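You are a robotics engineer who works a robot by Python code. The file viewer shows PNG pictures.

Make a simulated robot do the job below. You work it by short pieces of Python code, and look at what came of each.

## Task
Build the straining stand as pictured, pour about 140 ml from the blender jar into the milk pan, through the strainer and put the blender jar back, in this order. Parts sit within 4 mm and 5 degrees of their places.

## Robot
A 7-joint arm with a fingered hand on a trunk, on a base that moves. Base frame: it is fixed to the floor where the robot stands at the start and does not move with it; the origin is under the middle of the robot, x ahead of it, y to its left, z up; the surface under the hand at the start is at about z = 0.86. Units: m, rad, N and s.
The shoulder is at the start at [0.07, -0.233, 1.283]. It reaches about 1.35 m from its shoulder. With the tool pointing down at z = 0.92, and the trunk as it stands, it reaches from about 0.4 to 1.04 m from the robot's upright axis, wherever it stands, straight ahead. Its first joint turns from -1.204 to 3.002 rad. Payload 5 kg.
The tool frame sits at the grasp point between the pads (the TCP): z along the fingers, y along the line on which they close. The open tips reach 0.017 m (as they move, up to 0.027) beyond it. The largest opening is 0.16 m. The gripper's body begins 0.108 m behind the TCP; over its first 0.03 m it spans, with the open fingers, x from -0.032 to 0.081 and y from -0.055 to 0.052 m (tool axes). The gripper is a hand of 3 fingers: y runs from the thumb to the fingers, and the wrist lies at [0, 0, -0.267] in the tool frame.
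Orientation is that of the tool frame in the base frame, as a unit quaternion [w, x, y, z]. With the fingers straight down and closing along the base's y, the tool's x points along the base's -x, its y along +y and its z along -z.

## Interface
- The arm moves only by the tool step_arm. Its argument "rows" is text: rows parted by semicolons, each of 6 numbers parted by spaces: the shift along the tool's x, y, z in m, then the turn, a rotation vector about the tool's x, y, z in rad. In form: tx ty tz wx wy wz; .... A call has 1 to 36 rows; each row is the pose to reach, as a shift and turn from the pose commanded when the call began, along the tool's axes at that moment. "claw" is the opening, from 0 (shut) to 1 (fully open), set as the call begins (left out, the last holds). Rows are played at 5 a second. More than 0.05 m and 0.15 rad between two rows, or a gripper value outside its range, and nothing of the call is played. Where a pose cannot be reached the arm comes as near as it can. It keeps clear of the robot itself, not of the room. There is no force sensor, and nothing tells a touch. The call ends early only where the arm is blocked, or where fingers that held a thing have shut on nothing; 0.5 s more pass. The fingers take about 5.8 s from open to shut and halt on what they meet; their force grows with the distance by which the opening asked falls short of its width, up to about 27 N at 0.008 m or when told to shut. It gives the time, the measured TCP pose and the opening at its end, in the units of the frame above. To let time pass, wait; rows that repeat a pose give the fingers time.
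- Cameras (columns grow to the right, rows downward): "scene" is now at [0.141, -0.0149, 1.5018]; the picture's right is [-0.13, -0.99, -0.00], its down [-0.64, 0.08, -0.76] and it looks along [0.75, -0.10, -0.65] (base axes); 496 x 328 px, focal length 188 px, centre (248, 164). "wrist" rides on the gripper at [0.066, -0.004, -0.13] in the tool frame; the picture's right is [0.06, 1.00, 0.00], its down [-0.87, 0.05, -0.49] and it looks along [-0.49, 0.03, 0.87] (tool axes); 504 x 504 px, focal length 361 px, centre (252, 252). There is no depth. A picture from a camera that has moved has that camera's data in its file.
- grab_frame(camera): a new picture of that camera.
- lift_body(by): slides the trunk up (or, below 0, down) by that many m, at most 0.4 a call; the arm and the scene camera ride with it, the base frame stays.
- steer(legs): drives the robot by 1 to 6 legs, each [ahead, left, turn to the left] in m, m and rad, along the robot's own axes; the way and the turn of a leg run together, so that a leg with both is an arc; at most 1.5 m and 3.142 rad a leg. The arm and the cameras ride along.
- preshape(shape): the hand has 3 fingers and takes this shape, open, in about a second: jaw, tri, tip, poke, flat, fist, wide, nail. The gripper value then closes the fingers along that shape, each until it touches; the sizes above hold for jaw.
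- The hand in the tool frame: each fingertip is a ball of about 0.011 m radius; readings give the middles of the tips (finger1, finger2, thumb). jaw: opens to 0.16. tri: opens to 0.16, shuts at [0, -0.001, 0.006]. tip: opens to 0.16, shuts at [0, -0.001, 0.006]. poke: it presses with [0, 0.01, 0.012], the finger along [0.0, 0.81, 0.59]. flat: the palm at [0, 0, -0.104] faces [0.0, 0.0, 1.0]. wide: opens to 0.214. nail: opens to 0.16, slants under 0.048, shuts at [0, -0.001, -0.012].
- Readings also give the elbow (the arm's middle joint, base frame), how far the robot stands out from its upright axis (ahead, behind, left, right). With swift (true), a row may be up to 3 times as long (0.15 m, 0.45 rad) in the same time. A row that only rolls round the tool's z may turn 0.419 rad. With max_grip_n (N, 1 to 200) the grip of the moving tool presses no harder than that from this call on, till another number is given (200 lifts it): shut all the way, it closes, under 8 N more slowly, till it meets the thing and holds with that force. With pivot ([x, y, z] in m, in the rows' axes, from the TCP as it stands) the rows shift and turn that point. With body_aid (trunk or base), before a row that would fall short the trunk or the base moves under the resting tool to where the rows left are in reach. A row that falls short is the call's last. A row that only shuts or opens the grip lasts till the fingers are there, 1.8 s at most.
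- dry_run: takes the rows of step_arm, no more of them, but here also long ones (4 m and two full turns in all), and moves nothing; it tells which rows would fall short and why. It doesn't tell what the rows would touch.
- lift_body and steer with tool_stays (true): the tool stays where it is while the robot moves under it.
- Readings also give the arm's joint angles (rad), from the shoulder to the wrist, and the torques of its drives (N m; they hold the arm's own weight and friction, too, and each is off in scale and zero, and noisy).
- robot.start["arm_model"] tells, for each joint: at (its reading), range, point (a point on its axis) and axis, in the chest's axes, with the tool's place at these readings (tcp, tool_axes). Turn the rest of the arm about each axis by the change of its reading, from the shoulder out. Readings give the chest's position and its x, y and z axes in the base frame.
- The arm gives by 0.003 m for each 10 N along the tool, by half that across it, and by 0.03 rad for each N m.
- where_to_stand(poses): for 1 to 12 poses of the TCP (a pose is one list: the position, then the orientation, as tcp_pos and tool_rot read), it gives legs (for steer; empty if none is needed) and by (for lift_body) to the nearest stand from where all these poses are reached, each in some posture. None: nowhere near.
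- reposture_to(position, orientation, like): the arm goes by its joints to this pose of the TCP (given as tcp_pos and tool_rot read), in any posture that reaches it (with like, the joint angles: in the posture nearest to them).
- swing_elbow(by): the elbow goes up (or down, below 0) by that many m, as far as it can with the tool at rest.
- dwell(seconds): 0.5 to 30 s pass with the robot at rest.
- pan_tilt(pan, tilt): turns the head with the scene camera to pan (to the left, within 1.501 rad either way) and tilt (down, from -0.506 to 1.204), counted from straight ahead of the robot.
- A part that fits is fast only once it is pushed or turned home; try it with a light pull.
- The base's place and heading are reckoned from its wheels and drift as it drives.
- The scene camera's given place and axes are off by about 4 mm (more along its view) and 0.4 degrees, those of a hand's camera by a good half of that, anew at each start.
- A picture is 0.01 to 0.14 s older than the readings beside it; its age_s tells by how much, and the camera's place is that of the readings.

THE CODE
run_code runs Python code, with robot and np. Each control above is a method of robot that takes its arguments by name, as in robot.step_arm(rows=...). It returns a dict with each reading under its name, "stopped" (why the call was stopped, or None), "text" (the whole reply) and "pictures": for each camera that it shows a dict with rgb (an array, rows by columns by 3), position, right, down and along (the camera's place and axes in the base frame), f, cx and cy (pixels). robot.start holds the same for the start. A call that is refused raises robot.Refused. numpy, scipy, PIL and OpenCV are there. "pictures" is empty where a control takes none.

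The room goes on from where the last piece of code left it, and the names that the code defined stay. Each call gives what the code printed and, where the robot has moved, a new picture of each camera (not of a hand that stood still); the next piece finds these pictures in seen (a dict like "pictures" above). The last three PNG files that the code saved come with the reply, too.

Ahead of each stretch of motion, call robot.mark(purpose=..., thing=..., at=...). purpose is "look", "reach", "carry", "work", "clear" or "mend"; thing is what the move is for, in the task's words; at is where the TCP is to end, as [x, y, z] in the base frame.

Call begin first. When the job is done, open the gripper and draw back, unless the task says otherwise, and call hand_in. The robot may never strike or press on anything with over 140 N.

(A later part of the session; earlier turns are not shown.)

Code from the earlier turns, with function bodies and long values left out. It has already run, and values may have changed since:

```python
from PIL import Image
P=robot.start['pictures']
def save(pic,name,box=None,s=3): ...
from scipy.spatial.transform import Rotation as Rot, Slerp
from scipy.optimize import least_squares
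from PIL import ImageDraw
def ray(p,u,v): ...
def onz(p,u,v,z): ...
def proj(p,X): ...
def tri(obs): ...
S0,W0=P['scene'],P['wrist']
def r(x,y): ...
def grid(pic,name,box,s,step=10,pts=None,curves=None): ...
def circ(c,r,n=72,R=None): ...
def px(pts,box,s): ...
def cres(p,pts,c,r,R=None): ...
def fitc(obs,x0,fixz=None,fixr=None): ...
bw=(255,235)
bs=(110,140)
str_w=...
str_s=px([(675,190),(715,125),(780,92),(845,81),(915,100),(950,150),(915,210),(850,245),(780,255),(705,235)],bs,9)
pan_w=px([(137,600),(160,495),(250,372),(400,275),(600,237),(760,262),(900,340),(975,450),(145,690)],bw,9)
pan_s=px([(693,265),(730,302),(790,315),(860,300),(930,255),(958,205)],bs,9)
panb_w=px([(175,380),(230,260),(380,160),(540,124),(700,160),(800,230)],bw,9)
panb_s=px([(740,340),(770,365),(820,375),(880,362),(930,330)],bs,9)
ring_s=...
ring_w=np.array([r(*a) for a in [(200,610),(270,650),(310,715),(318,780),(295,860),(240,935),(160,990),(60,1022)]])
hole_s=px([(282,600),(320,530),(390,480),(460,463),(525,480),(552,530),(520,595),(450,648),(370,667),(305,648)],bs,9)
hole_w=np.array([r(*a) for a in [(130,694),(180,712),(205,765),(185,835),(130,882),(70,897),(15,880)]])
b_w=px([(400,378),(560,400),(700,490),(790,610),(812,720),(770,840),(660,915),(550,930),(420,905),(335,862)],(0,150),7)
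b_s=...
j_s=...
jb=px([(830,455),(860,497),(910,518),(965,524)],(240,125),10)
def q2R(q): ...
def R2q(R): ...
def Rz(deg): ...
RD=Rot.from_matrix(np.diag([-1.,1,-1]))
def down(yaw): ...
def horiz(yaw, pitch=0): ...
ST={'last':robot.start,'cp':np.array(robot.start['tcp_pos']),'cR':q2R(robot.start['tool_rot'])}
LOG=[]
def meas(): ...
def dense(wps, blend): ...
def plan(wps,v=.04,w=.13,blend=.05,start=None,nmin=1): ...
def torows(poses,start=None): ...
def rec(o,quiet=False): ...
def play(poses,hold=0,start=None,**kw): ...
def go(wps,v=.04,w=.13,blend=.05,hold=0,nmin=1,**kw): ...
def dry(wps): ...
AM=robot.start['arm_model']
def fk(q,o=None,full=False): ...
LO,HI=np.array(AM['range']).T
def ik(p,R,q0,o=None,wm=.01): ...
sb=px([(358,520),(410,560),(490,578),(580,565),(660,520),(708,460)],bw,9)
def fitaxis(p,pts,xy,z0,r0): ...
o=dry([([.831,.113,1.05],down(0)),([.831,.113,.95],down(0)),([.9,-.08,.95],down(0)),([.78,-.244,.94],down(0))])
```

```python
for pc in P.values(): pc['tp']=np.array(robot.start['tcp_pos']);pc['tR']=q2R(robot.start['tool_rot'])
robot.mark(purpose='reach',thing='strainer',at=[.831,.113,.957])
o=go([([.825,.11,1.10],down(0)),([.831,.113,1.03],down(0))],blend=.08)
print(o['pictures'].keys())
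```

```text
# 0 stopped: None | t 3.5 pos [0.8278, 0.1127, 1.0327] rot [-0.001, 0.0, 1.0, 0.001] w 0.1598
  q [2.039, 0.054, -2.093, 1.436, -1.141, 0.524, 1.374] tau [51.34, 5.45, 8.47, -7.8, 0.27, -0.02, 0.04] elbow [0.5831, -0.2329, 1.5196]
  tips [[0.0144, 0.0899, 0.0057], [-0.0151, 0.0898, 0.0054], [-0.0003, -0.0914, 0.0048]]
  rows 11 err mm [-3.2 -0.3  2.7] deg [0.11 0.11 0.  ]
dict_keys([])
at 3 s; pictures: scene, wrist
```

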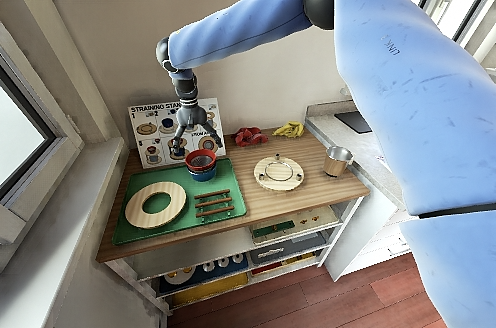

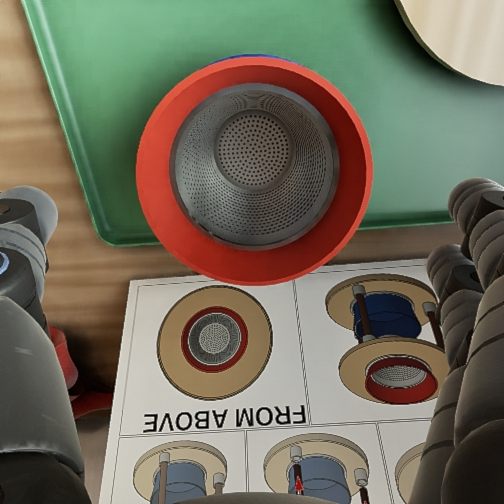

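```python
print(o['text'])
def snap(cam='wrist'):
    o=robot.grab_frame(camera=cam); pc=o['pictures'][cam]
    if 'tcp_pos' in o:
        pc['tp']=np.array(o['tcp_pos']); pc['tR']=q2R(o['tool_rot']); ST['last']=o
    else: pc['tp'],pc['tR']=meas()
    pc['o']={k:v for k,v in o.items() if k!='pictures'}
    return pc
W1=snap();S1=snap('scene');print(W1['o']['text'])
from scipy.ndimage import map_coordinates, gaussian_filter1d
def edges(p,c,r,R=None,n=72,rng=5,sel=None,minmag=8):
    q=proj(p,circ(np.array(c),r,n,R)); t=np.roll(q,-1,0)-np.roll(q,1,0); t/=np.linalg.norm(t,axis=1)[:,None]
    nn=np.stack([t[:,1],-t[:,0]],1); s=np.arange(-rng,rng+.01,.25); out=[]
    im=p['rgb'].astype(float);H,Wd=im.shape[:2]
    for i in range(n):
        if sel is not None and not sel(360*i/n,q[i]): continue
        xy=q[i]+s[:,None]*nn[i]
        if xy.min()<1 or xy[:,0].max()>Wd-1 or xy[:,1].max()>H-1: continue
        pr=np.stack([map_coordinates(im[...,k],[xy[:,1]-.5,xy[:,0]-.5],order=1) for k in range(3)],1)
        g=np.linalg.norm(gaussian_filter1d(pr,2.5,axis=0,order=1),axis=1)*4
        j=np.argmax(g)
        if 0<j<len(s)-1 and g[j]>minmag: out.append(xy[j])
    return np.array(out)
def refine(pics,x,rng=5,sel=None,**kw):
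    x=np.array(x,float)
    for it,rg in enumerate([rng,2.5,2]):
        obs=[(p,edges(p,x[:3],x[3],rng=rg,sel=sel)) for p in pics]
        obs=[(p,e) for p,e in obs if len(e)]
        x,e=fitc(obs,x,**kw)
        obs=[(p,e_[np.abs(cres(p,e_,x[:3],x[3]))<max(.5,1.5*e)]) for p,e_ in obs]
        x,e=fitc(obs,x,**kw)
    return x,e,obs
x,e,obs_str=refine([W0,W1],[.831,.113,.9657,.0678],rng=7);print(x,e,[len(a[1]) for a in obs_str])
grid(W1,'a.png',(110,30,400,310),4,20,curves=[circ(x[:3],x[3])])
save(np.rot90(W1['rgb'],2),'b.png',(50,0,400,250),4)
grid(S1,'c.png',(115,90,245,180),9,0)
print(W1['tR'].inv().apply(W1['position']-W1['tp']),W0['tR'].inv().apply(W0['position']-W0['tp']))
```

```text
clock: 3.5
tcp_pos: [0.8278, 0.1127, 1.0327]
tool_rot: [-0.001, 0.0, 1.0, 0.001]
gripper_width: 0.1598
shape: jaw
fingertips: [[0.0144, 0.0899, 0.0057], [-0.0151, 0.0898, 0.0054], [-0.0003, -0.0914, 0.0048]]
joint angles: [2.039, 0.054, -2.093, 1.436, -1.141, 0.524, 1.374]
joint torques: [51.34, 5.45, 8.47, -7.8, 0.27, -0.02, 0.04]
elbow: [0.5831, -0.2329, 1.5196]
joints allow a turn about the tool's z of: [1.745, -4.712]
trunk travel left (down, up): [-0.673, 0.267]
robot x, y, heading: [0.0022, 0.002, 0.004]
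stands out: [0.887, 0.28, 0.28, 0.323]
chest position: [0.0065, -0.0006, 1.281]
chest axes: [[1.0, 0.0, -0.0052], [0.0, 1.0, 0.0014], [0.0052, -0.0014, 1.0]]
head pan, tilt: [-0.129, 0.703]
taken
[0.8342 0.1136 0.9622 0.0684] 0.22 [66, 68]
[ 0.0655 -0.0051 -0.1306] [ 0.0668 -0.0044 -0.1296]
at 3 s; pictures: a.png, b.png, c.png
```

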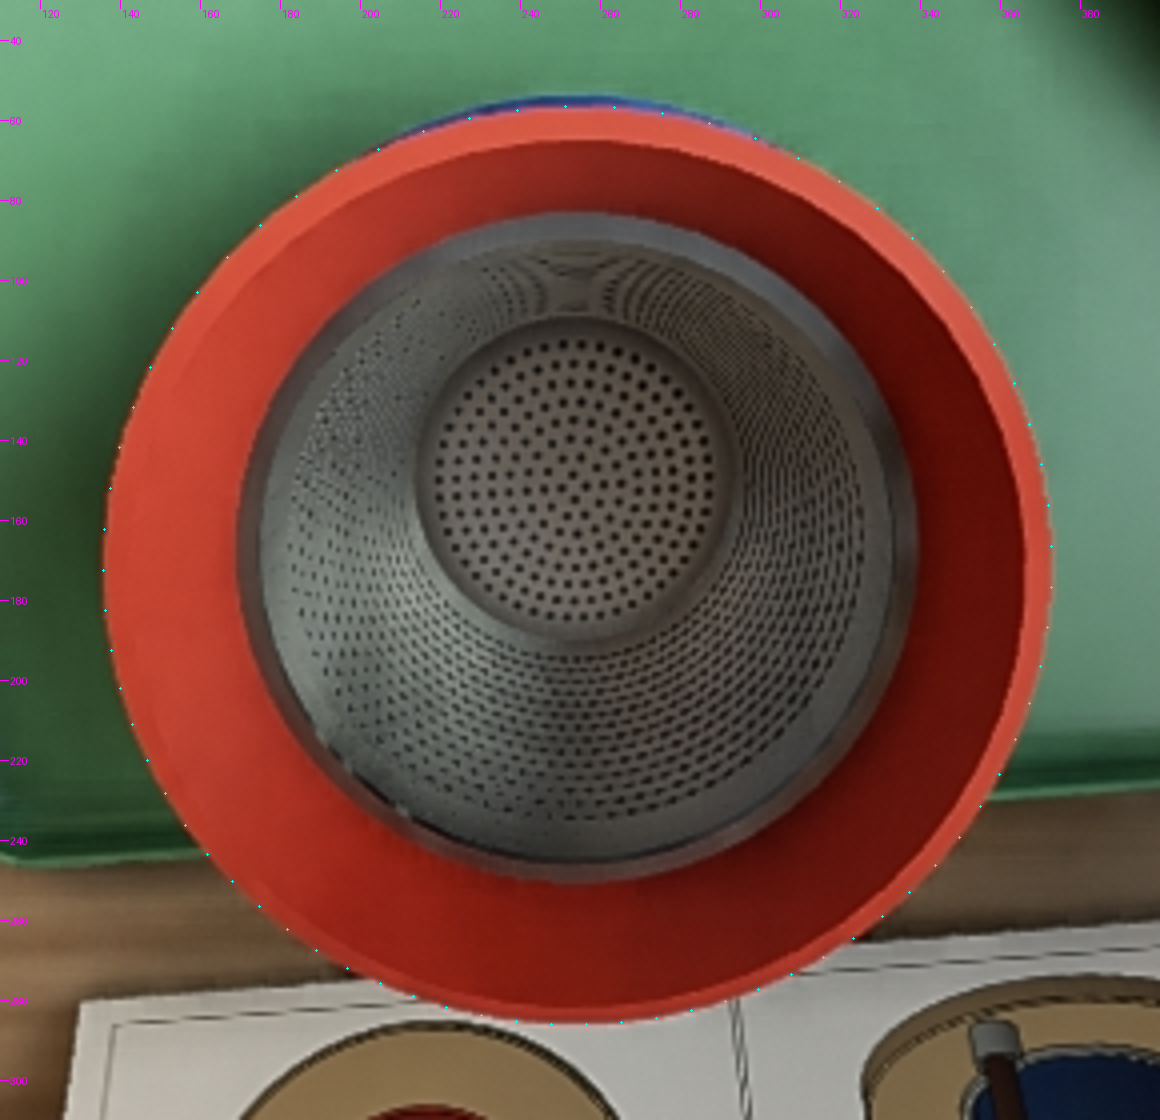

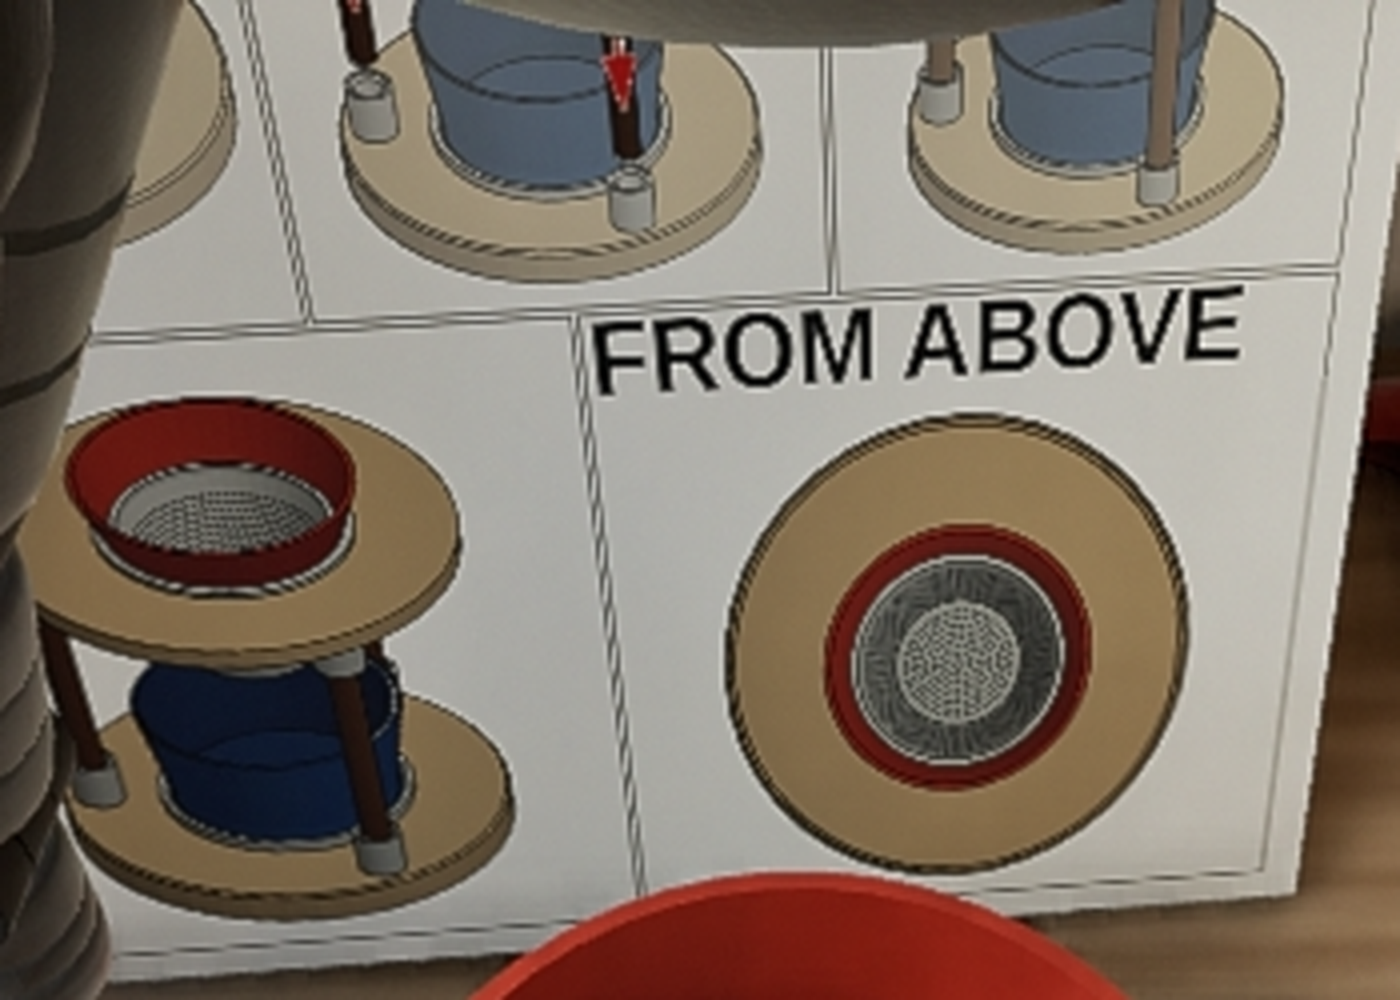

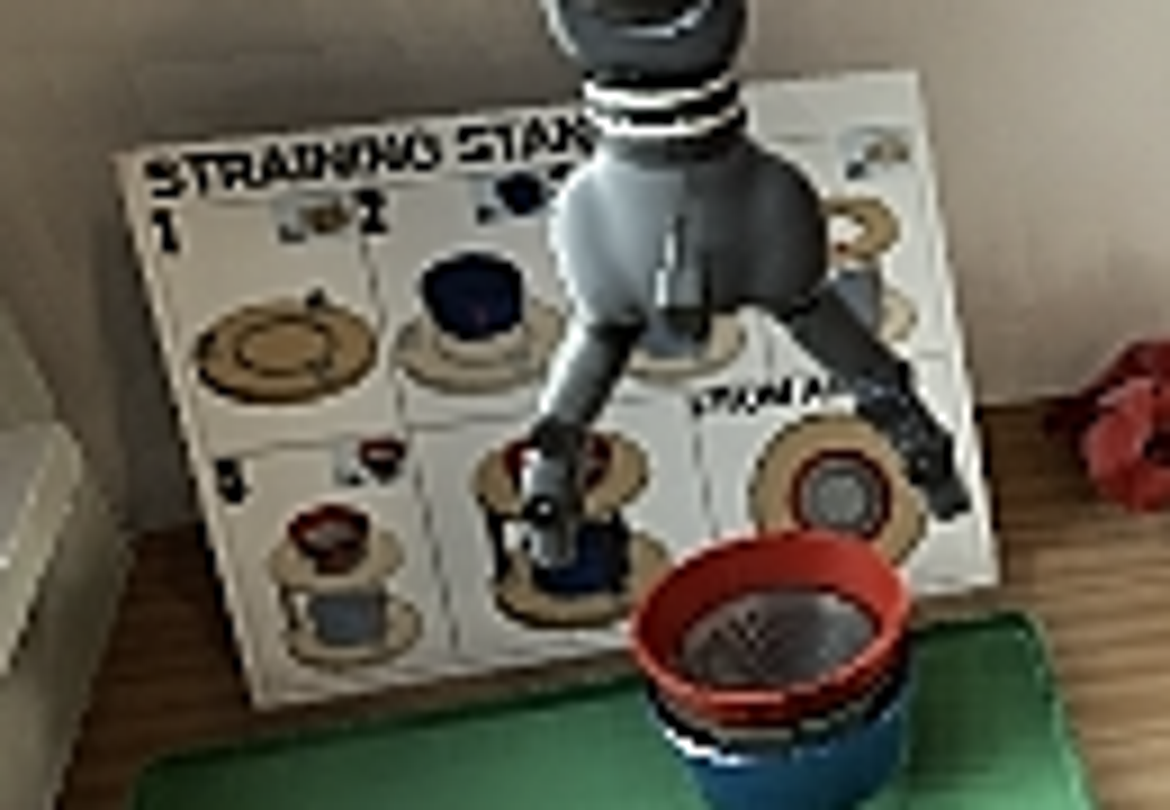

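```python
def toolcam(pc):
    R=pc['tR'].inv(); d=dict(pc)
    d['position']=np.array([.066,-.0045,-.13])
    for k in('right','down','along'): d[k]=R.apply(pc[k])
    return d
T1=toolcam(W1)
def onx(p,u,v,x):
    o,d=ray(p,u,v); return o+d*(x-o[0])/d[0]
for uv in [(27,186),(50,196),(57,215),(52,232),(45,245),(47,265),(42,295),(40,303),(52,340),(70,400),(85,480)]: print('thumb',uv,onx(T1,*uv,0))
for uv in [(480,178),(455,188),(449,205),(455,222),(460,240)]: print('f1',uv,onx(T1,*uv,.015))
for uv in [(445,244),(430,255),(427,275),(435,295),(438,330),(442,365),(432,410),(420,460),(415,490)]: print('f2',uv,onx(T1,*uv,-.015))
grid(S0,'a.png',(170,60,270,160),10,0)
grid(W1,'b.png',(0,160,130,400),4,20)
for nm,x0 in [('floor',[.834,.1136,.871,.0347]),('collar in',[.834,.1136,.936,.054])]:
    print(nm,refine([W1],x0,rng=4,fixz=x0[2])[:2])
fl1=refine([W1],[.834,.1136,.871,.0347],rng=4,fixz=.871)[2][0]
print('floor both',fitc([fl1,(W0,sb)],[.834,.1136,.871,.0347]))
```

```text
thumb (27, 186) [ 0.     -0.1112  0.0402]
thumb (50, 196) [ 0.     -0.0948  0.0292]
thumb (57, 215) [ 0.     -0.0822  0.009 ]
thumb (52, 232) [ 0.     -0.077  -0.0063]
thumb (45, 245) [ 0.     -0.0746 -0.0165]
thumb (47, 265) [ 0.     -0.0676 -0.0294]
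thumb (42, 295) [ 0.     -0.0613 -0.0453]
thumb (40, 303) [ 0.    -0.06  -0.049]
thumb (52, 340) [ 0.    -0.05  -0.063]
thumb (70, 400) [ 0.     -0.0383 -0.08  ]
thumb (85, 480) [ 0.     -0.029  -0.0956]
f1 (480, 178) [0.015  0.1163 0.0504]
f1 (455, 188) [0.015  0.0936 0.0312]
f1 (449, 205) [0.015  0.0796 0.0081]
f1 (455, 222) [ 0.015   0.0734 -0.0093]
f1 (460, 240) [ 0.015   0.0676 -0.0242]
f2 (445, 244) [-0.015   0.0994  0.0323]
f2 (430, 255) [-0.015   0.086   0.0197]
f2 (427, 275) [-0.015   0.0767  0.0013]
f2 (435, 295) [-0.015   0.0736 -0.0135]
f2 (438, 330) [-0.015   0.0652 -0.0346]
f2 (442, 365) [-0.015   0.059  -0.0508]
f2 (432, 410) [-0.015   0.0487 -0.0671]
f2 (420, 460) [-0.015   0.0398 -0.0808]
f2 (415, 490) [-0.015   0.0359 -0.0875]
floor (array([0.8362, 0.116 , 0.871 , 0.0345]), np.float64(0.69))
collar in (array([0.8347, 0.1138, 0.936 , 0.055 ]), np.float64(0.18))
floor both (array([0.8386, 0.1162, 0.8615, 0.0356]), np.float64(0.66))
at 3 s; pictures: a.png, b.png
```

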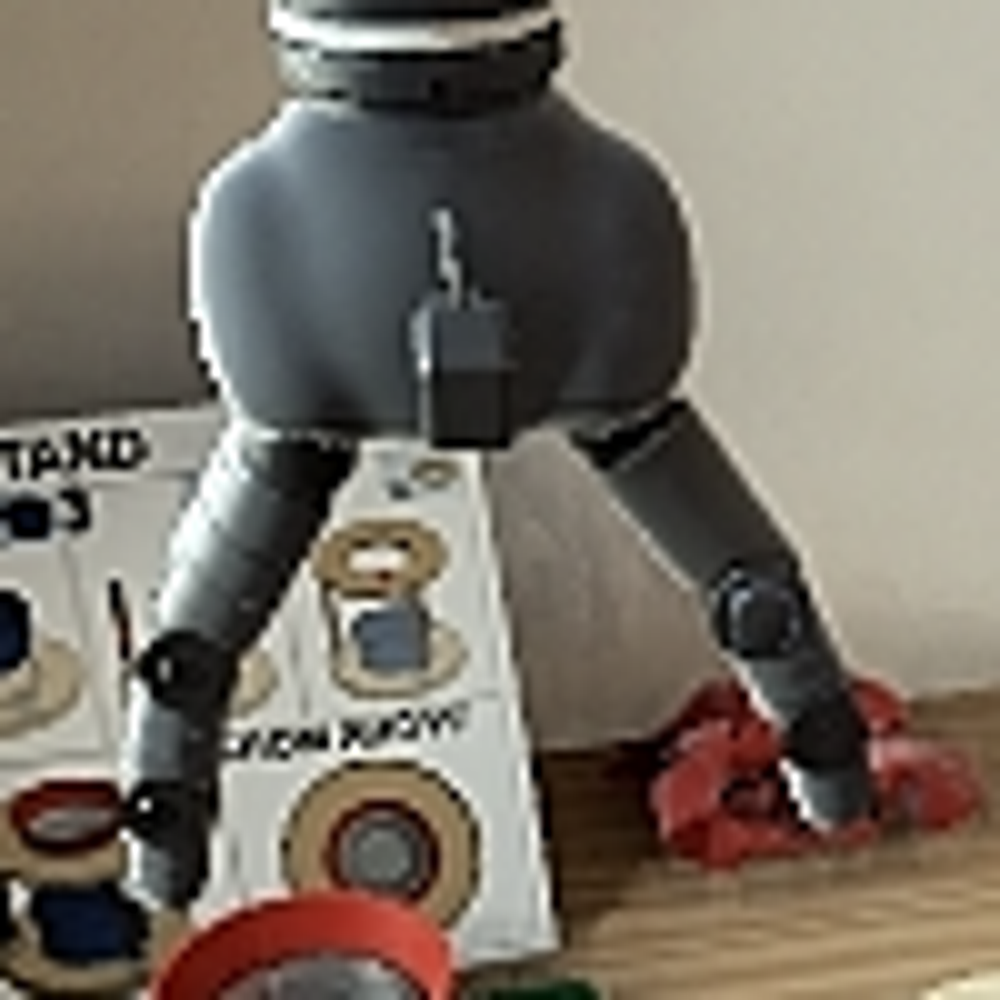

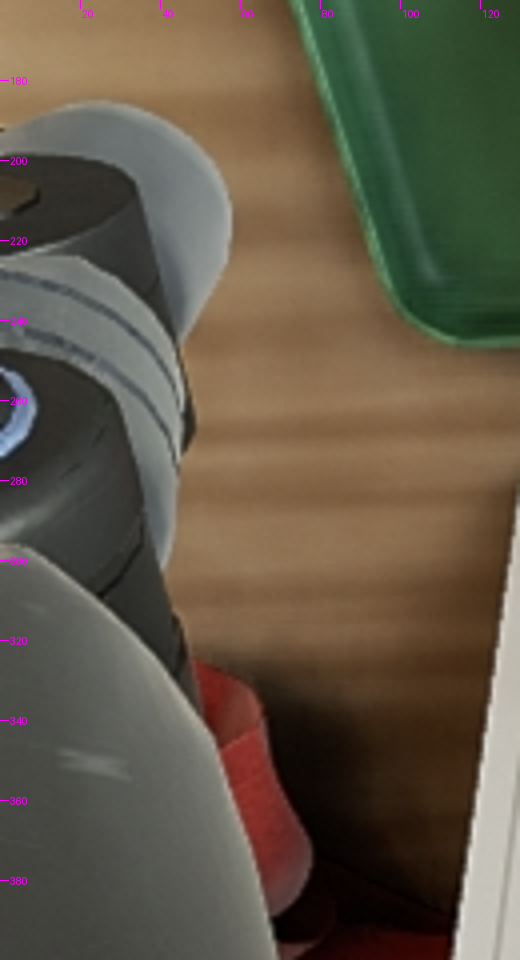

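```python
robot.mark(purpose='reach',thing='strainer',at=[.8342,.1136,.956])
o=go([([.8345,.1128,1.0],down(0)),([.8345,.1128,.956],down(0))],v=.025)
def grip(claw,n=1,**kw):
    return rec(robot.step_arm(rows='; '.join(['0 0 0 0 0 0']*n),claw=claw,**kw))
o=grip(0,max_grip_n=12)
print(o['text'])
```

```text
# 1 stopped: None | t 4.9 pos [0.8366, 0.1132, 0.9542] rot [0.0, 0.0, 1.0, 0.001] w 0.1598
  q [1.948, 0.038, -2.129, 1.415, -1.089, 0.445, 1.381] tau [52.4, 4.08, 9.24, -5.85, 0.32, -0.16, -0.01] elbow [0.6001, -0.2242, 1.47]
  tips [[0.0144, 0.0899, 0.0057], [-0.0151, 0.0898, 0.0054], [-0.0003, -0.0914, 0.0048]]
  rows 5 err mm [ 2.1  0.4 -1.8] deg [0.11 0.   0.  ]
# 2 stopped: None | t 7.2 pos [0.8365, 0.1133, 0.9545] rot [0.001, 0.0, 1.0, -0.001] w 0.1231
  q [1.95, 0.037, -2.129, 1.414, -1.091, 0.447, 1.381] tau [52.6, 4.14, 9.97, -6.45, 0.49, -0.03, -0.06] elbow [0.6026, -0.2172, 1.4699]
  tips [[0.0145, 0.0713, 0.0061], [-0.0151, 0.0706, 0.0054], [0.0003, -0.0756, 0.0049]]
clock: 7.2
tcp_pos: [0.8365, 0.1133, 0.9545]
tool_rot: [0.001, 0.0, 1.0, -0.001]
gripper_width: 0.1231
shape: jaw
fingertips: [[0.0145, 0.0713, 0.0061], [-0.0151, 0.0706, 0.0054], [0.0003, -0.0756, 0.0049]]
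joint angles: [1.95, 0.037, -2.129, 1.414, -1.091, 0.447, 1.381]
joint torques: [52.6, 4.14, 9.97, -6.45, 0.49, -0.03, -0.06]
elbow: [0.6026, -0.2172, 1.4699]
joints allow a turn about the tool's z of: [1.745, -4.538]
trunk travel left (down, up): [-0.673, 0.267]
robot x, y, heading: [0.0022, 0.002, 0.004]
stands out: [0.893, 0.28, 0.28, 0.322]
chest position: [0.0066, -0.0006, 1.2813]
chest axes: [[1.0, 0.0, -0.0053], [0.0, 1.0, 0.0014], [0.0053, -0.0014, 1.0]]
head pan, tilt: [-0.129, 0.703]
at 7 s; pictures: scene, wrist
```

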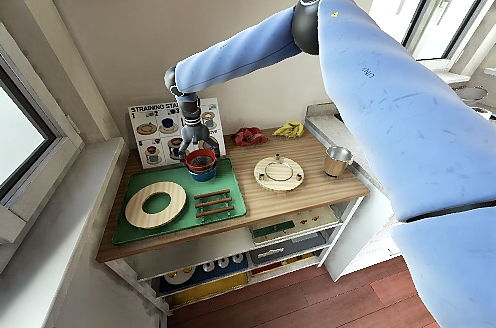

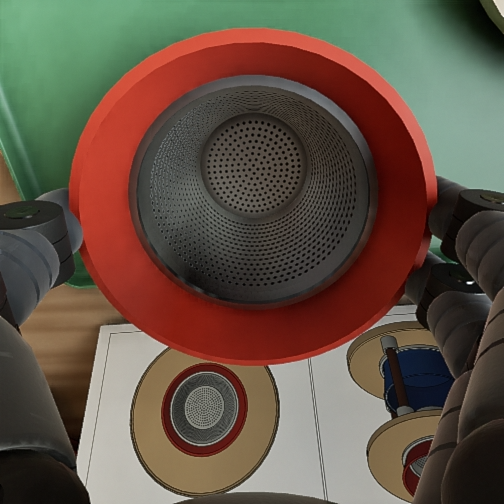

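```python
W2=snap()
x,e,ob=refine([W2],[.8342,.1125,.9622,.0684],rng=8,fixr=.0684);print(x,e)
def tipsat(row):
    o=robot.dry_run(rows=' '.join('%.5f'%a for a in row)); 
    k=[k for k in o if k.startswith('fingertips')]
    return np.array(o[k[0]]) if k else o['text']
print(tipsat([0]*6)); 
p,R=meas(); print(R.apply(np.array(ST['last']['fingertips']))+p)
for row in ([1,0,0,0,0,0],[0,1,0,0,0,0],[0,0,-1,0,0,0]): print(tipsat(row))
print(W2['tR'].inv().apply(W2['position']-W2['tp']))
for pc in (W0,W1,W2): print([pc['tR'].inv().apply(pc[k]) for k in ('right','down','along')])
```

```text
[0.8354 0.1114 0.962  0.0684] 0.34
[[0.82  0.185 0.948]
 [0.85  0.184 0.948]
 [0.835 0.039 0.95 ]]
[[0.822  0.1846 0.9482]
 [0.8516 0.1839 0.949 ]
 [0.8362 0.0377 0.9498]]
[[-0.18   0.185  0.946]
 [-0.15   0.184  0.946]
 [-0.165  0.039  0.947]]
[[0.82  1.185 0.944]
 [0.85  1.184 0.944]
 [0.835 1.039 0.946]]
[[0.818 0.189 1.948]
 [0.848 0.188 1.948]
 [0.833 0.043 1.95 ]]
[ 0.064  -0.006  -0.1304]
[array([0.0616, 0.9981, 0.0021]), array([-0.8699,  0.0546, -0.4901]), array([-0.4893,  0.0285,  0.8716])]
[array([0.0624, 0.998 , 0.0002]), array([-0.8682,  0.0544, -0.4932]), array([-0.4922,  0.0307,  0.8699])]
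[array([0.0631, 0.998 , 0.0009]), array([-0.8694,  0.0553, -0.4911]), array([-0.4901,  0.0301,  0.8711])]
at 7 s; pictures: scene, wrist
```

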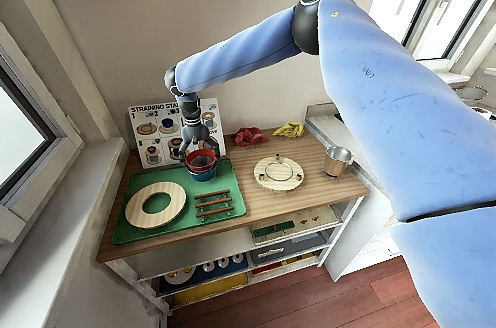

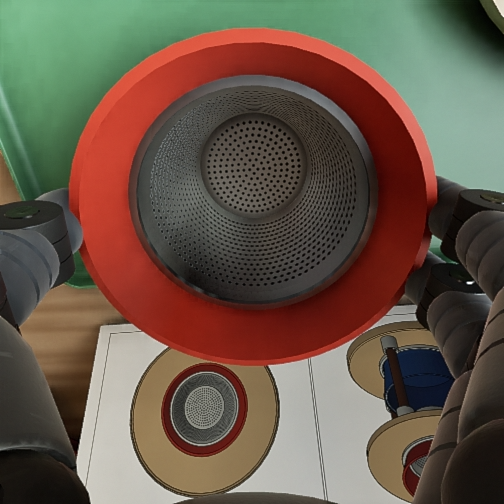

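```python
def cmdpose(n=8,seed=0):
    rg=np.random.default_rng(seed); A=[];B=[]
    tips=np.array(ST['last']['fingertips'])
    for i in range(n//2):
        d=rg.normal(size=3); d*=1.5/np.linalg.norm(d)
        if i<3: d=np.eye(3)[i]*1.5+rg.normal(size=3)*.01
        for dd in (d,-d+rg.normal(size=3)*.01):
            t=tipsat(np.r_[dd,0,0,0]); A.append(dd+tips.mean(0));B.append(t.mean(0))
    A=np.array(A);B=np.array(B)
    R,_=Rot.align_vectors(B-B.mean(0),A-A.mean(0))
    return B.mean(0)-R.apply(A.mean(0)),R
import time;t0=time.time()
cp,cR=cmdpose();print(cp,np.degrees((cR*RD.inv()).as_rotvec()),time.time()-t0)
ST['cp'],ST['cR']=cp,cR
def cmd(): return ST['cp'].copy(),ST['cR']
CAMOFF=np.array([.066,-.0043,-.13])
CAMR=Rot.from_matrix(np.array([[.0624,.998,.001],[-.8692,.0548,-.4915],[-.4905,.0298,.8709]]).T)
def camR(pc): return Rot.from_matrix(np.array([pc['right'],pc['down'],pc['along']]).T)
def camtool(pc):
    R=camR(pc)*CAMR.inv(); return pc['position']-R.apply(CAMOFF),R
for pc in (W0,W1,W2):
    p,R=camtool(pc);print(p,pc['tp'],np.degrees((R*RD.inv()).as_rotvec()))
def play(poses,hold=0,**kw):
    poses=list(poses)+[poses[-1]]*hold
    o=rec(robot.step_arm(rows=torows(poses,cmd()),**kw))
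    ST['cp'],ST['cR']=np.array(poses[-1][0]),poses[-1][1]
    p,R=meas()
    print('  rows',len(poses),'err mm',np.round((p-poses[-1][0])*1e3,1),'deg',np.round(np.degrees((R*poses[-1][1].inv()).as_rotvec()),2))
    if o['stopped'] or 'short' in o['text'] or 'block' in o['text']:
        print(o['text']); ST['cp'],ST['cR']=cmdpose()
    return o
def go(wps,v=.04,w=.13,blend=.05,hold=0,nmin=1,**kw): return play(plan(wps,v,w,blend,start=cmd(),nmin=nmin),hold,**kw)
def dry(wps):
    o=robot.dry_run(rows=torows([(np.array(p,float),R) for p,R in wps],cmd())); print(o['text']); return o
PICS=[]
def snap(cam='wrist'):
    pc=robot.grab_frame(camera=cam)['pictures'][cam]
    pc['tp'],pc['tR']=meas(); pc['cp'],pc['cR']=cmd(); pc['tips']=np.array(ST['last']['fingertips']);pc['cam']=cam;pc['o']=ST['last']
    if cam=='wrist':
        p,R=camtool(pc); print('  cam-tcp minus cmd mm',np.round((p-pc['cp'])*1e3,1),'deg',np.round(np.degrees((R*pc['cR'].inv()).as_rotvec()),2))
    PICS.append(pc); return pc
PARK=np.array([.905,-.085])
robot.mark(purpose='carry',thing='strainer',at=[*PARK,.948])
o=go([([.835,.113,1.075],down(0)),([*PARK,1.06],down(0)),([*PARK,.962],down(0))],v=.035,blend=.04)
W3=snap();S3=snap('scene')
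```

```text
Traceback (most recent call last):
  File "code11", line 14, in <module>
    cp,cR=cmdpose();print(cp,np.degrees((cR*RD.inv()).as_rotvec()),time.time()-t0)
          ~~~~~~~^^
  File "code11", line 9, in cmdpose
    t=tipsat(np.r_[dd,0,0,0]); A.append(dd+tips.mean(0));B.append(t.mean(0))
  File "code10", line 5, in tipsat
    o=robot.dry_run(rows=' '.join('%.5f'%a for a in row));
Refused: 1.50105 is not a number from -1.5 to 1.5
at 7 s; pictures: none, as the robot has not moved
```

```python
def cmdpose(n=8,seed=0):
    rg=np.random.default_rng(seed); A=[];B=[]
    tips=np.array(ST['last']['fingertips'])
    for i in range(n//2):
        d=rg.normal(size=3); d*=1./np.linalg.norm(d)
        if i<3: d=np.eye(3)[i]*1.+rg.normal(size=3)*.01
        for dd in (d,-d+rg.normal(size=3)*.01):
            t=tipsat(np.r_[dd,0,0,0]); A.append(dd+tips.mean(0));B.append(t.mean(0))
    A=np.array(A);B=np.array(B)
    R,_=Rot.align_vectors(B-B.mean(0),A-A.mean(0))
    return B.mean(0)-R.apply(A.mean(0)),R
import time;t0=time.time()
cp,cR=cmdpose(); print(cp, np.degrees((cR*RD.inv()).as_rotvec()), time.time()-t0)
assert np.linalg.norm(cp-meas()[0])<.005
ST['cp'],ST['cR']=cp,cR
def cmd(): return ST['cp'].copy(),ST['cR']
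CAMOFF=np.array([.066,-.0043,-.13])
CAMR=Rot.from_matrix(np.array([[.0624,.998,.001],[-.8692,.0548,-.4915],[-.4905,.0298,.8709]]).T)
def camR(pc): return Rot.from_matrix(np.array([pc['right'],pc['down'],pc['along']]).T)
def camtool(pc):
    R=camR(pc)*CAMR.inv(); return pc['position']-R.apply(CAMOFF),R
for pc in (W0,W1,W2):
    p,R=camtool(pc);print(p,pc['tp'],np.degrees((R*RD.inv()).as_rotvec()))
def play(poses,hold=0,**kw):
    poses=list(poses)+[poses[-1]]*hold
    o=rec(robot.step_arm(rows=torows(poses,cmd()),**kw))
    ST['cp'],ST['cR']=np.array(poses[-1][0]),poses[-1][1]
    p,R=meas()
    print('  rows',len(poses),'err mm',np.round((p-poses[-1][0])*1e3,1),'deg',np.round(np.degrees((R*poses[-1][1].inv()).as_rotvec()),2))
    if o['stopped'] or 'short' in o['text'] or 'block' in o['text']:
        print(o['text']); ST['cp'],ST['cR']=cmdpose()
    return o
def go(wps,v=.04,w=.13,blend=.05,hold=0,nmin=1,**kw): return play(plan(wps,v,w,blend,start=cmd(),nmin=nmin),hold,**kw)
def dry(wps):
    o=robot.dry_run(rows=torows([(np.array(p,float),R) for p,R in wps],cmd())); print(o['text']); return o
PICS=[]
def snap(cam='wrist'):
    pc=robot.grab_frame(camera=cam)['pictures'][cam]
    pc['tp'],pc['tR']=meas(); pc['cp'],pc['cR']=cmd(); pc['tips']=np.array(ST['last']['fingertips']);pc['cam']=cam;pc['o']=ST['last']
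    if cam=='wrist':
        p,R=camtool(pc); print('  cam-tcp minus cmd mm',np.round((p-pc['cp'])*1e3,1),'deg',np.round(np.degrees((R*pc['cR'].inv()).as_rotvec()),2))
    PICS.append(pc); return pc
PARK=np.array([.905,-.085])
robot.mark(purpose='carry',thing='strainer',at=[*PARK,.948])
o=go([([.835,.113,1.075],down(0)),([*PARK,1.06],down(0)),([*PARK,.962],down(0))],v=.035,blend=.04)
W3=snap();S3=snap('scene')
```

```text
[0.8352 0.1137 0.9542] [-0.2241 -0.1274  0.024 ] 8.589497089385986
[0.5865 0.0037 1.2123] [0.5875 0.004  1.2128] [ 0.0501  0.0822 -0.0474]
[0.8286 0.112  1.0334] [0.8278 0.1127 1.0327] [0.1677 0.0013 0.0017]
[0.8384 0.1117 0.9549] [0.8365 0.1133 0.9545] [-0.1107 -0.087   0.0378]
# 3 stopped: None | t 10.3 pos [0.9052, -0.0837, 0.9633] rot [0.001, 0.0, 1.0, -0.001] w 0.1227
  q [1.955, 0.271, -2.194, 1.393, -1.126, 0.443, 1.108] tau [55.2, 1.09, 10.37, -5.66, 0.5, -0.03, -0.13] elbow [0.5867, -0.3549, 1.4671]
  tips [[0.0145, 0.0713, 0.0061], [-0.0151, 0.0706, 0.0054], [0.0003, -0.0756, 0.0049]]
  rows 14 err mm [0.2 1.3 1.3] deg [-0.11 -0.11  0.  ]
  cam-tcp minus cmd mm [0.2 0.6 1.8] deg [-0.05 -0.09 -0.04]
at 10 s; pictures: scene, wrist
```

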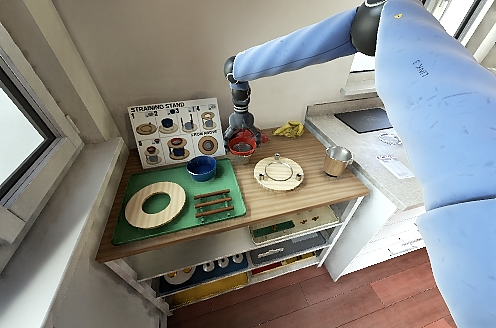

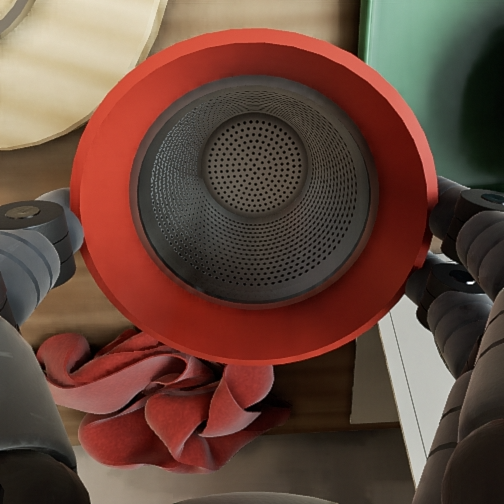

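```python
grid(S3,'a.png',(115,90,275,190),8,0)
o=go([([*PARK,.9465],down(0))],v=.008)
W4=snap()
def tcam(pc):
    d=dict(pc); M=CAMR.as_matrix(); d['position']=CAMOFF.copy(); d['right'],d['down'],d['along']=M.T; return d
for pc in (W2,W3,W4):
    print(refine([tcam(pc)],[.003,-.001,-.007,.0684],rng=8,fixr=.0684)[:2])
```

```text
# 4 stopped: None | t 11.4 pos [0.9056, -0.0858, 0.9471] rot [0.0, 0.0, 1.0, 0.0] w 0.1227
  q [1.936, 0.271, -2.194, 1.388, -1.117, 0.429, 1.107] tau [56.18, -0.68, 9.29, -5.11, 0.37, -0.08, -0.07] elbow [0.5914, -0.3532, 1.4539]
  tips [[0.0145, 0.0713, 0.0061], [-0.0151, 0.0706, 0.0054], [0.0003, -0.0756, 0.0049]]
  rows 4 err mm [ 0.6 -0.8  0.6] deg [0. 0. 0.]
  cam-tcp minus cmd mm [0.9 1.  1.4] deg [ 0.09 -0.12 -0.02]
(array([ 0.003 , -0.0002, -0.0071,  0.0684]), np.float64(0.33))
(array([ 0.0029,  0.0002, -0.0069,  0.0684]), np.float64(0.41))
(array([ 0.0029,  0.0001, -0.007 ,  0.0684]), np.float64(0.51))
at 11 s; pictures: scene, wrist, a.png
```

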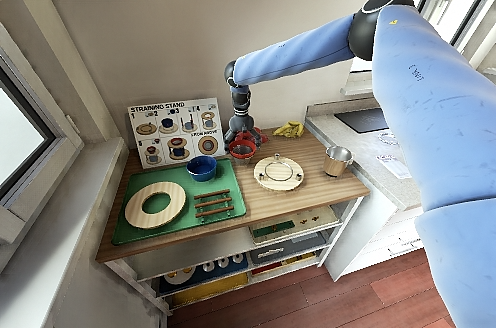

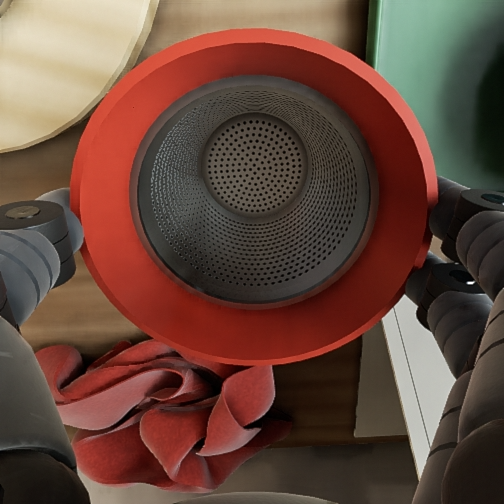

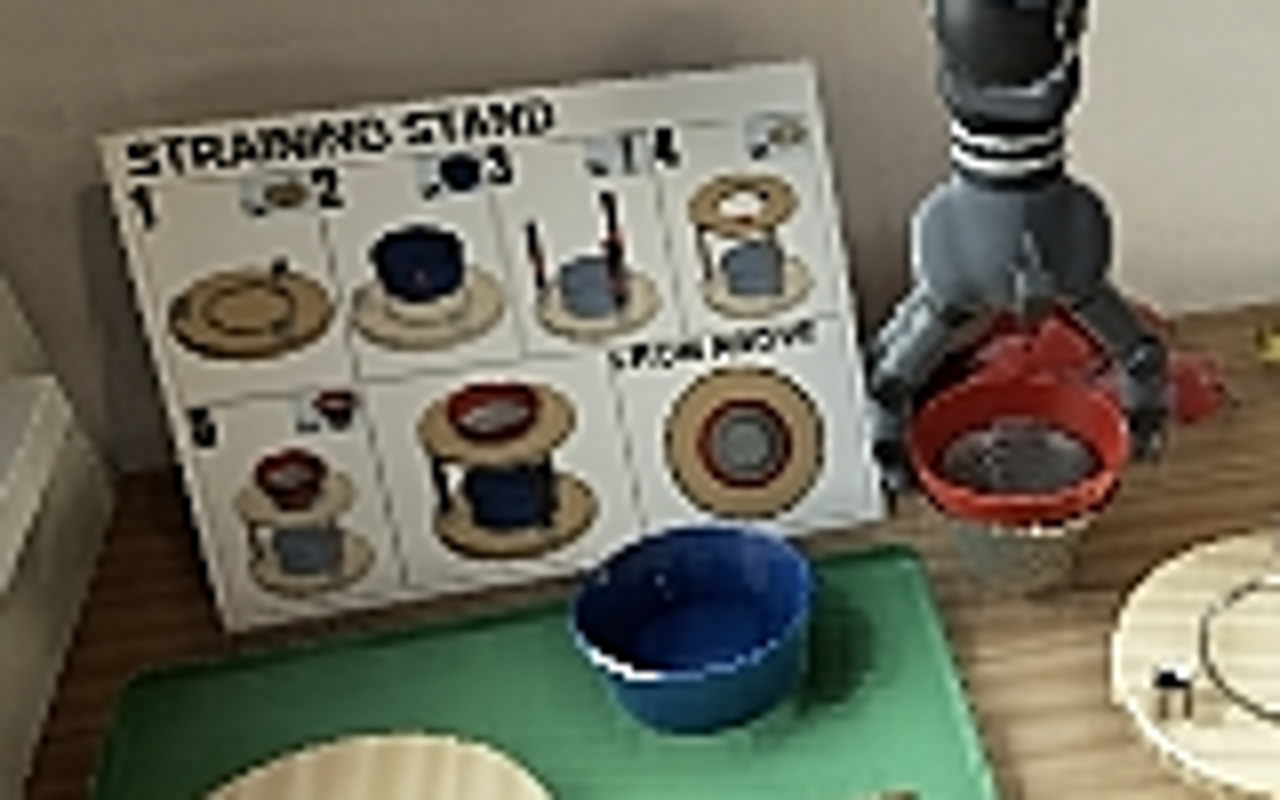

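```python
robot.mark(purpose='clear',thing='strainer',at=[*PARK,1.0])
o=play([(np.r_[PARK,.9455],down(0))],hold=4,claw=1)
W5=snap()
print(refine([W5],[.902,-.085,.953,.0684],rng=8,fixr=.0684)[:2])
robot.mark(purpose='reach',thing='milk pan',at=[.834,.113,.918])
o=go([([*PARK,1.005],down(0)),([.834,.113,1.005],down(0)),([.834,.113,.975],down(0))],blend=.025)
W6=snap();S6=snap('scene')
x,e,ob=refine([W6],[.834,.113,.924,.069],rng=10,fixz=.924);print(x,e)
grid(W6,'a.png',(70,0,440,340),3,20,curves=[circ(x[:3],x[3])])
```

```text
# 5 stopped: None | t 12.7 pos [0.9053, -0.0844, 0.9473] rot [0.0, 0.0, 1.0, 0.0] w 0.1598
  q [1.934, 0.271, -2.194, 1.388, -1.115, 0.428, 1.107] tau [54.41, -0.78, 9.67, -5.21, 0.33, 0.03, -0.18] elbow [0.5913, -0.3539, 1.4575]
  tips [[0.0158, 0.09, 0.0066], [-0.0155, 0.09, 0.0069], [0.0001, -0.0926, 0.0053]]
  rows 5 err mm [0.3 0.6 1.8] deg [0. 0. 0.]
  cam-tcp minus cmd mm [ 0.7 -0.2  2.2] deg [-0.04 -0.14 -0.09]
(array([ 0.9024, -0.0845,  0.9547,  0.0684]), np.float64(0.22))
# 6 stopped: None | t 14.9 pos [0.8342, 0.1114, 0.9731] rot [0.0, 0.0, 1.0, -0.001] w 0.1599
  q [1.934, 0.063, -2.056, 1.414, -1.169, 0.421, 1.349] tau [53.28, 4.37, 9.75, -5.12, 0.63, -0.01, 0.09] elbow [0.6016, -0.233, 1.4684]
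  tips [[0.0158, 0.09, 0.0066], [-0.0155, 0.09, 0.0069], [0.0001, -0.0926, 0.0053]]
  rows 9 err mm [ 0.2 -1.6 -1.9] deg [-0.11  0.    0.  ]
  cam-tcp minus cmd mm [-0.  -1.9 -1.5] deg [ 0.04 -0.04 -0.02]
[0.8343 0.1146 0.924  0.0673] 0.49
at 15 s; pictures: scene, wrist, a.png
```

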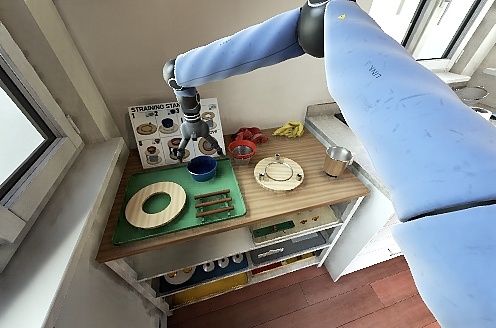

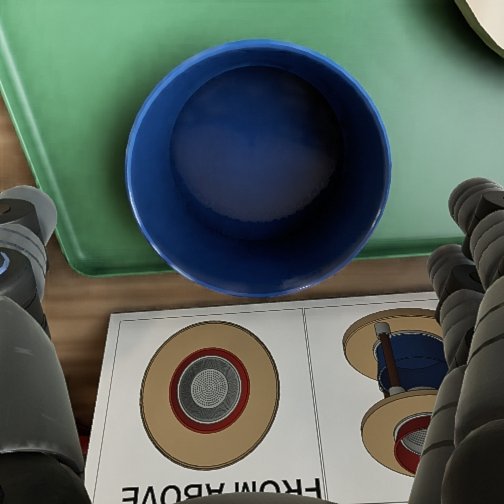

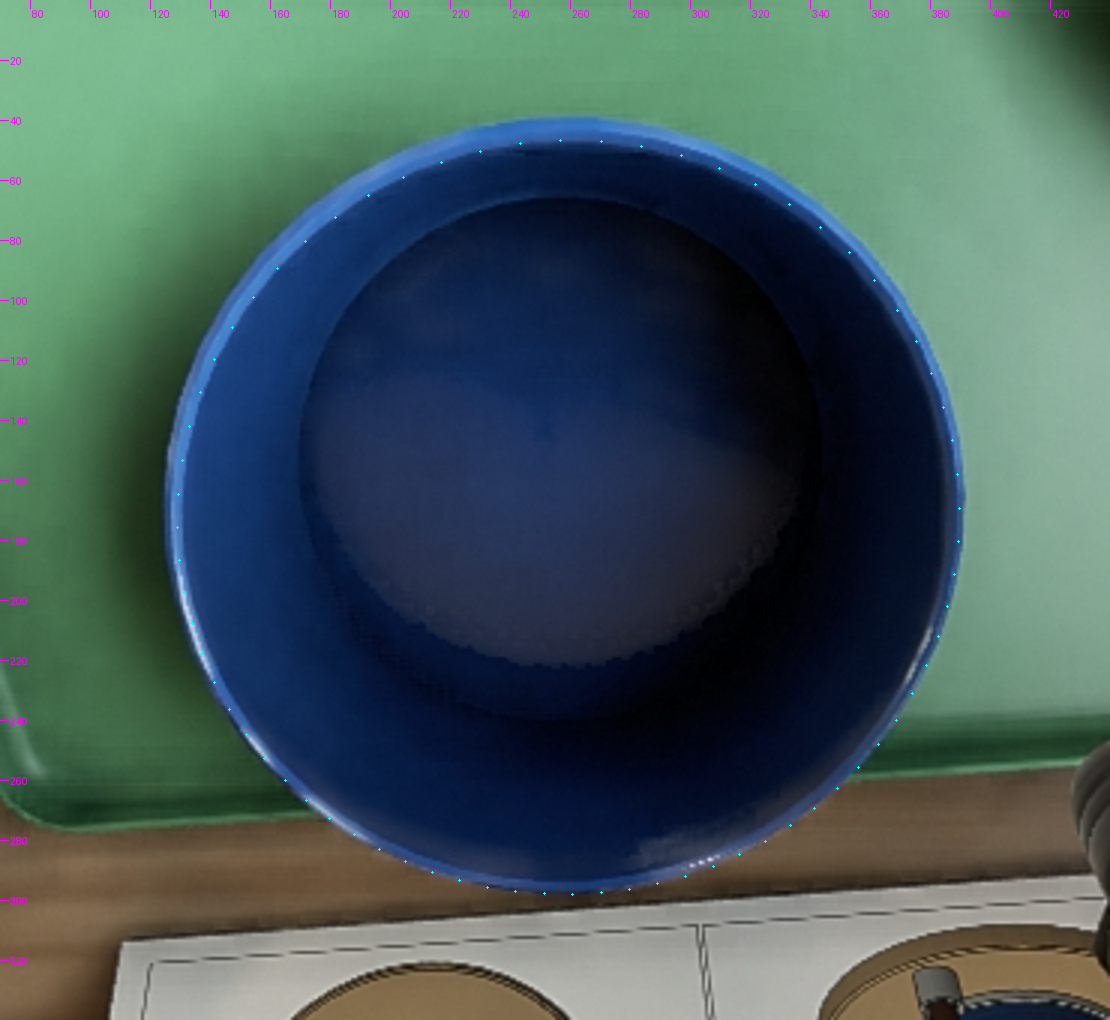

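```python
pr6=px([(165,500),(200,340),(300,208),(430,138),(570,117),(720,147),(850,235),(935,360),(965,500),(935,660),(850,785),(720,868),(570,893),(420,868),(290,785),(195,650)],(70,0),3)
pr1=px([(380,147),(470,107),(565,95),(670,106),(770,148)],(110,30),4)
print('rim',fitc([(W6,pr6),(W0,pan_w),(W1,pr1)],[.834,.113,.924,.069]))
pf6=px([(299,440),(330,330),(420,238),(565,197),(700,235),(790,330),(822,450),(560,719),(350,620)],(70,0),3)
for z in (.866,.868,.87): print('floor',fitc([(W6,pf6)],[.834,.113,z,.06],fixz=z))
# base from wrist views
grid(W5,'a.png',(0,0,200,170),6,10,curves=[circ([.782,-.246,.885],.0645),circ([.782,-.246,.883],.12)])
grid(S6,'b.png',(170,125,320,200),9,10,curves=[circ([.782,-.246,.885],.0645),circ([.782,-.246,.883],.12),circ([.9024,-.0845,.9547],.0684),circ([.834,.1145,.924],.0685)])
```

```text
rim (array([0.8332, 0.1138, 0.9238, 0.0688]), np.float64(1.08))
floor (array([0.834 , 0.1137, 0.866 , 0.0577]), np.float64(0.35))
floor (array([0.8334, 0.1137, 0.868 , 0.0572]), np.float64(0.35))
floor (array([0.8329, 0.1136, 0.87  , 0.0567]), np.float64(0.35))
at 15 s; pictures: a.png, b.png
```

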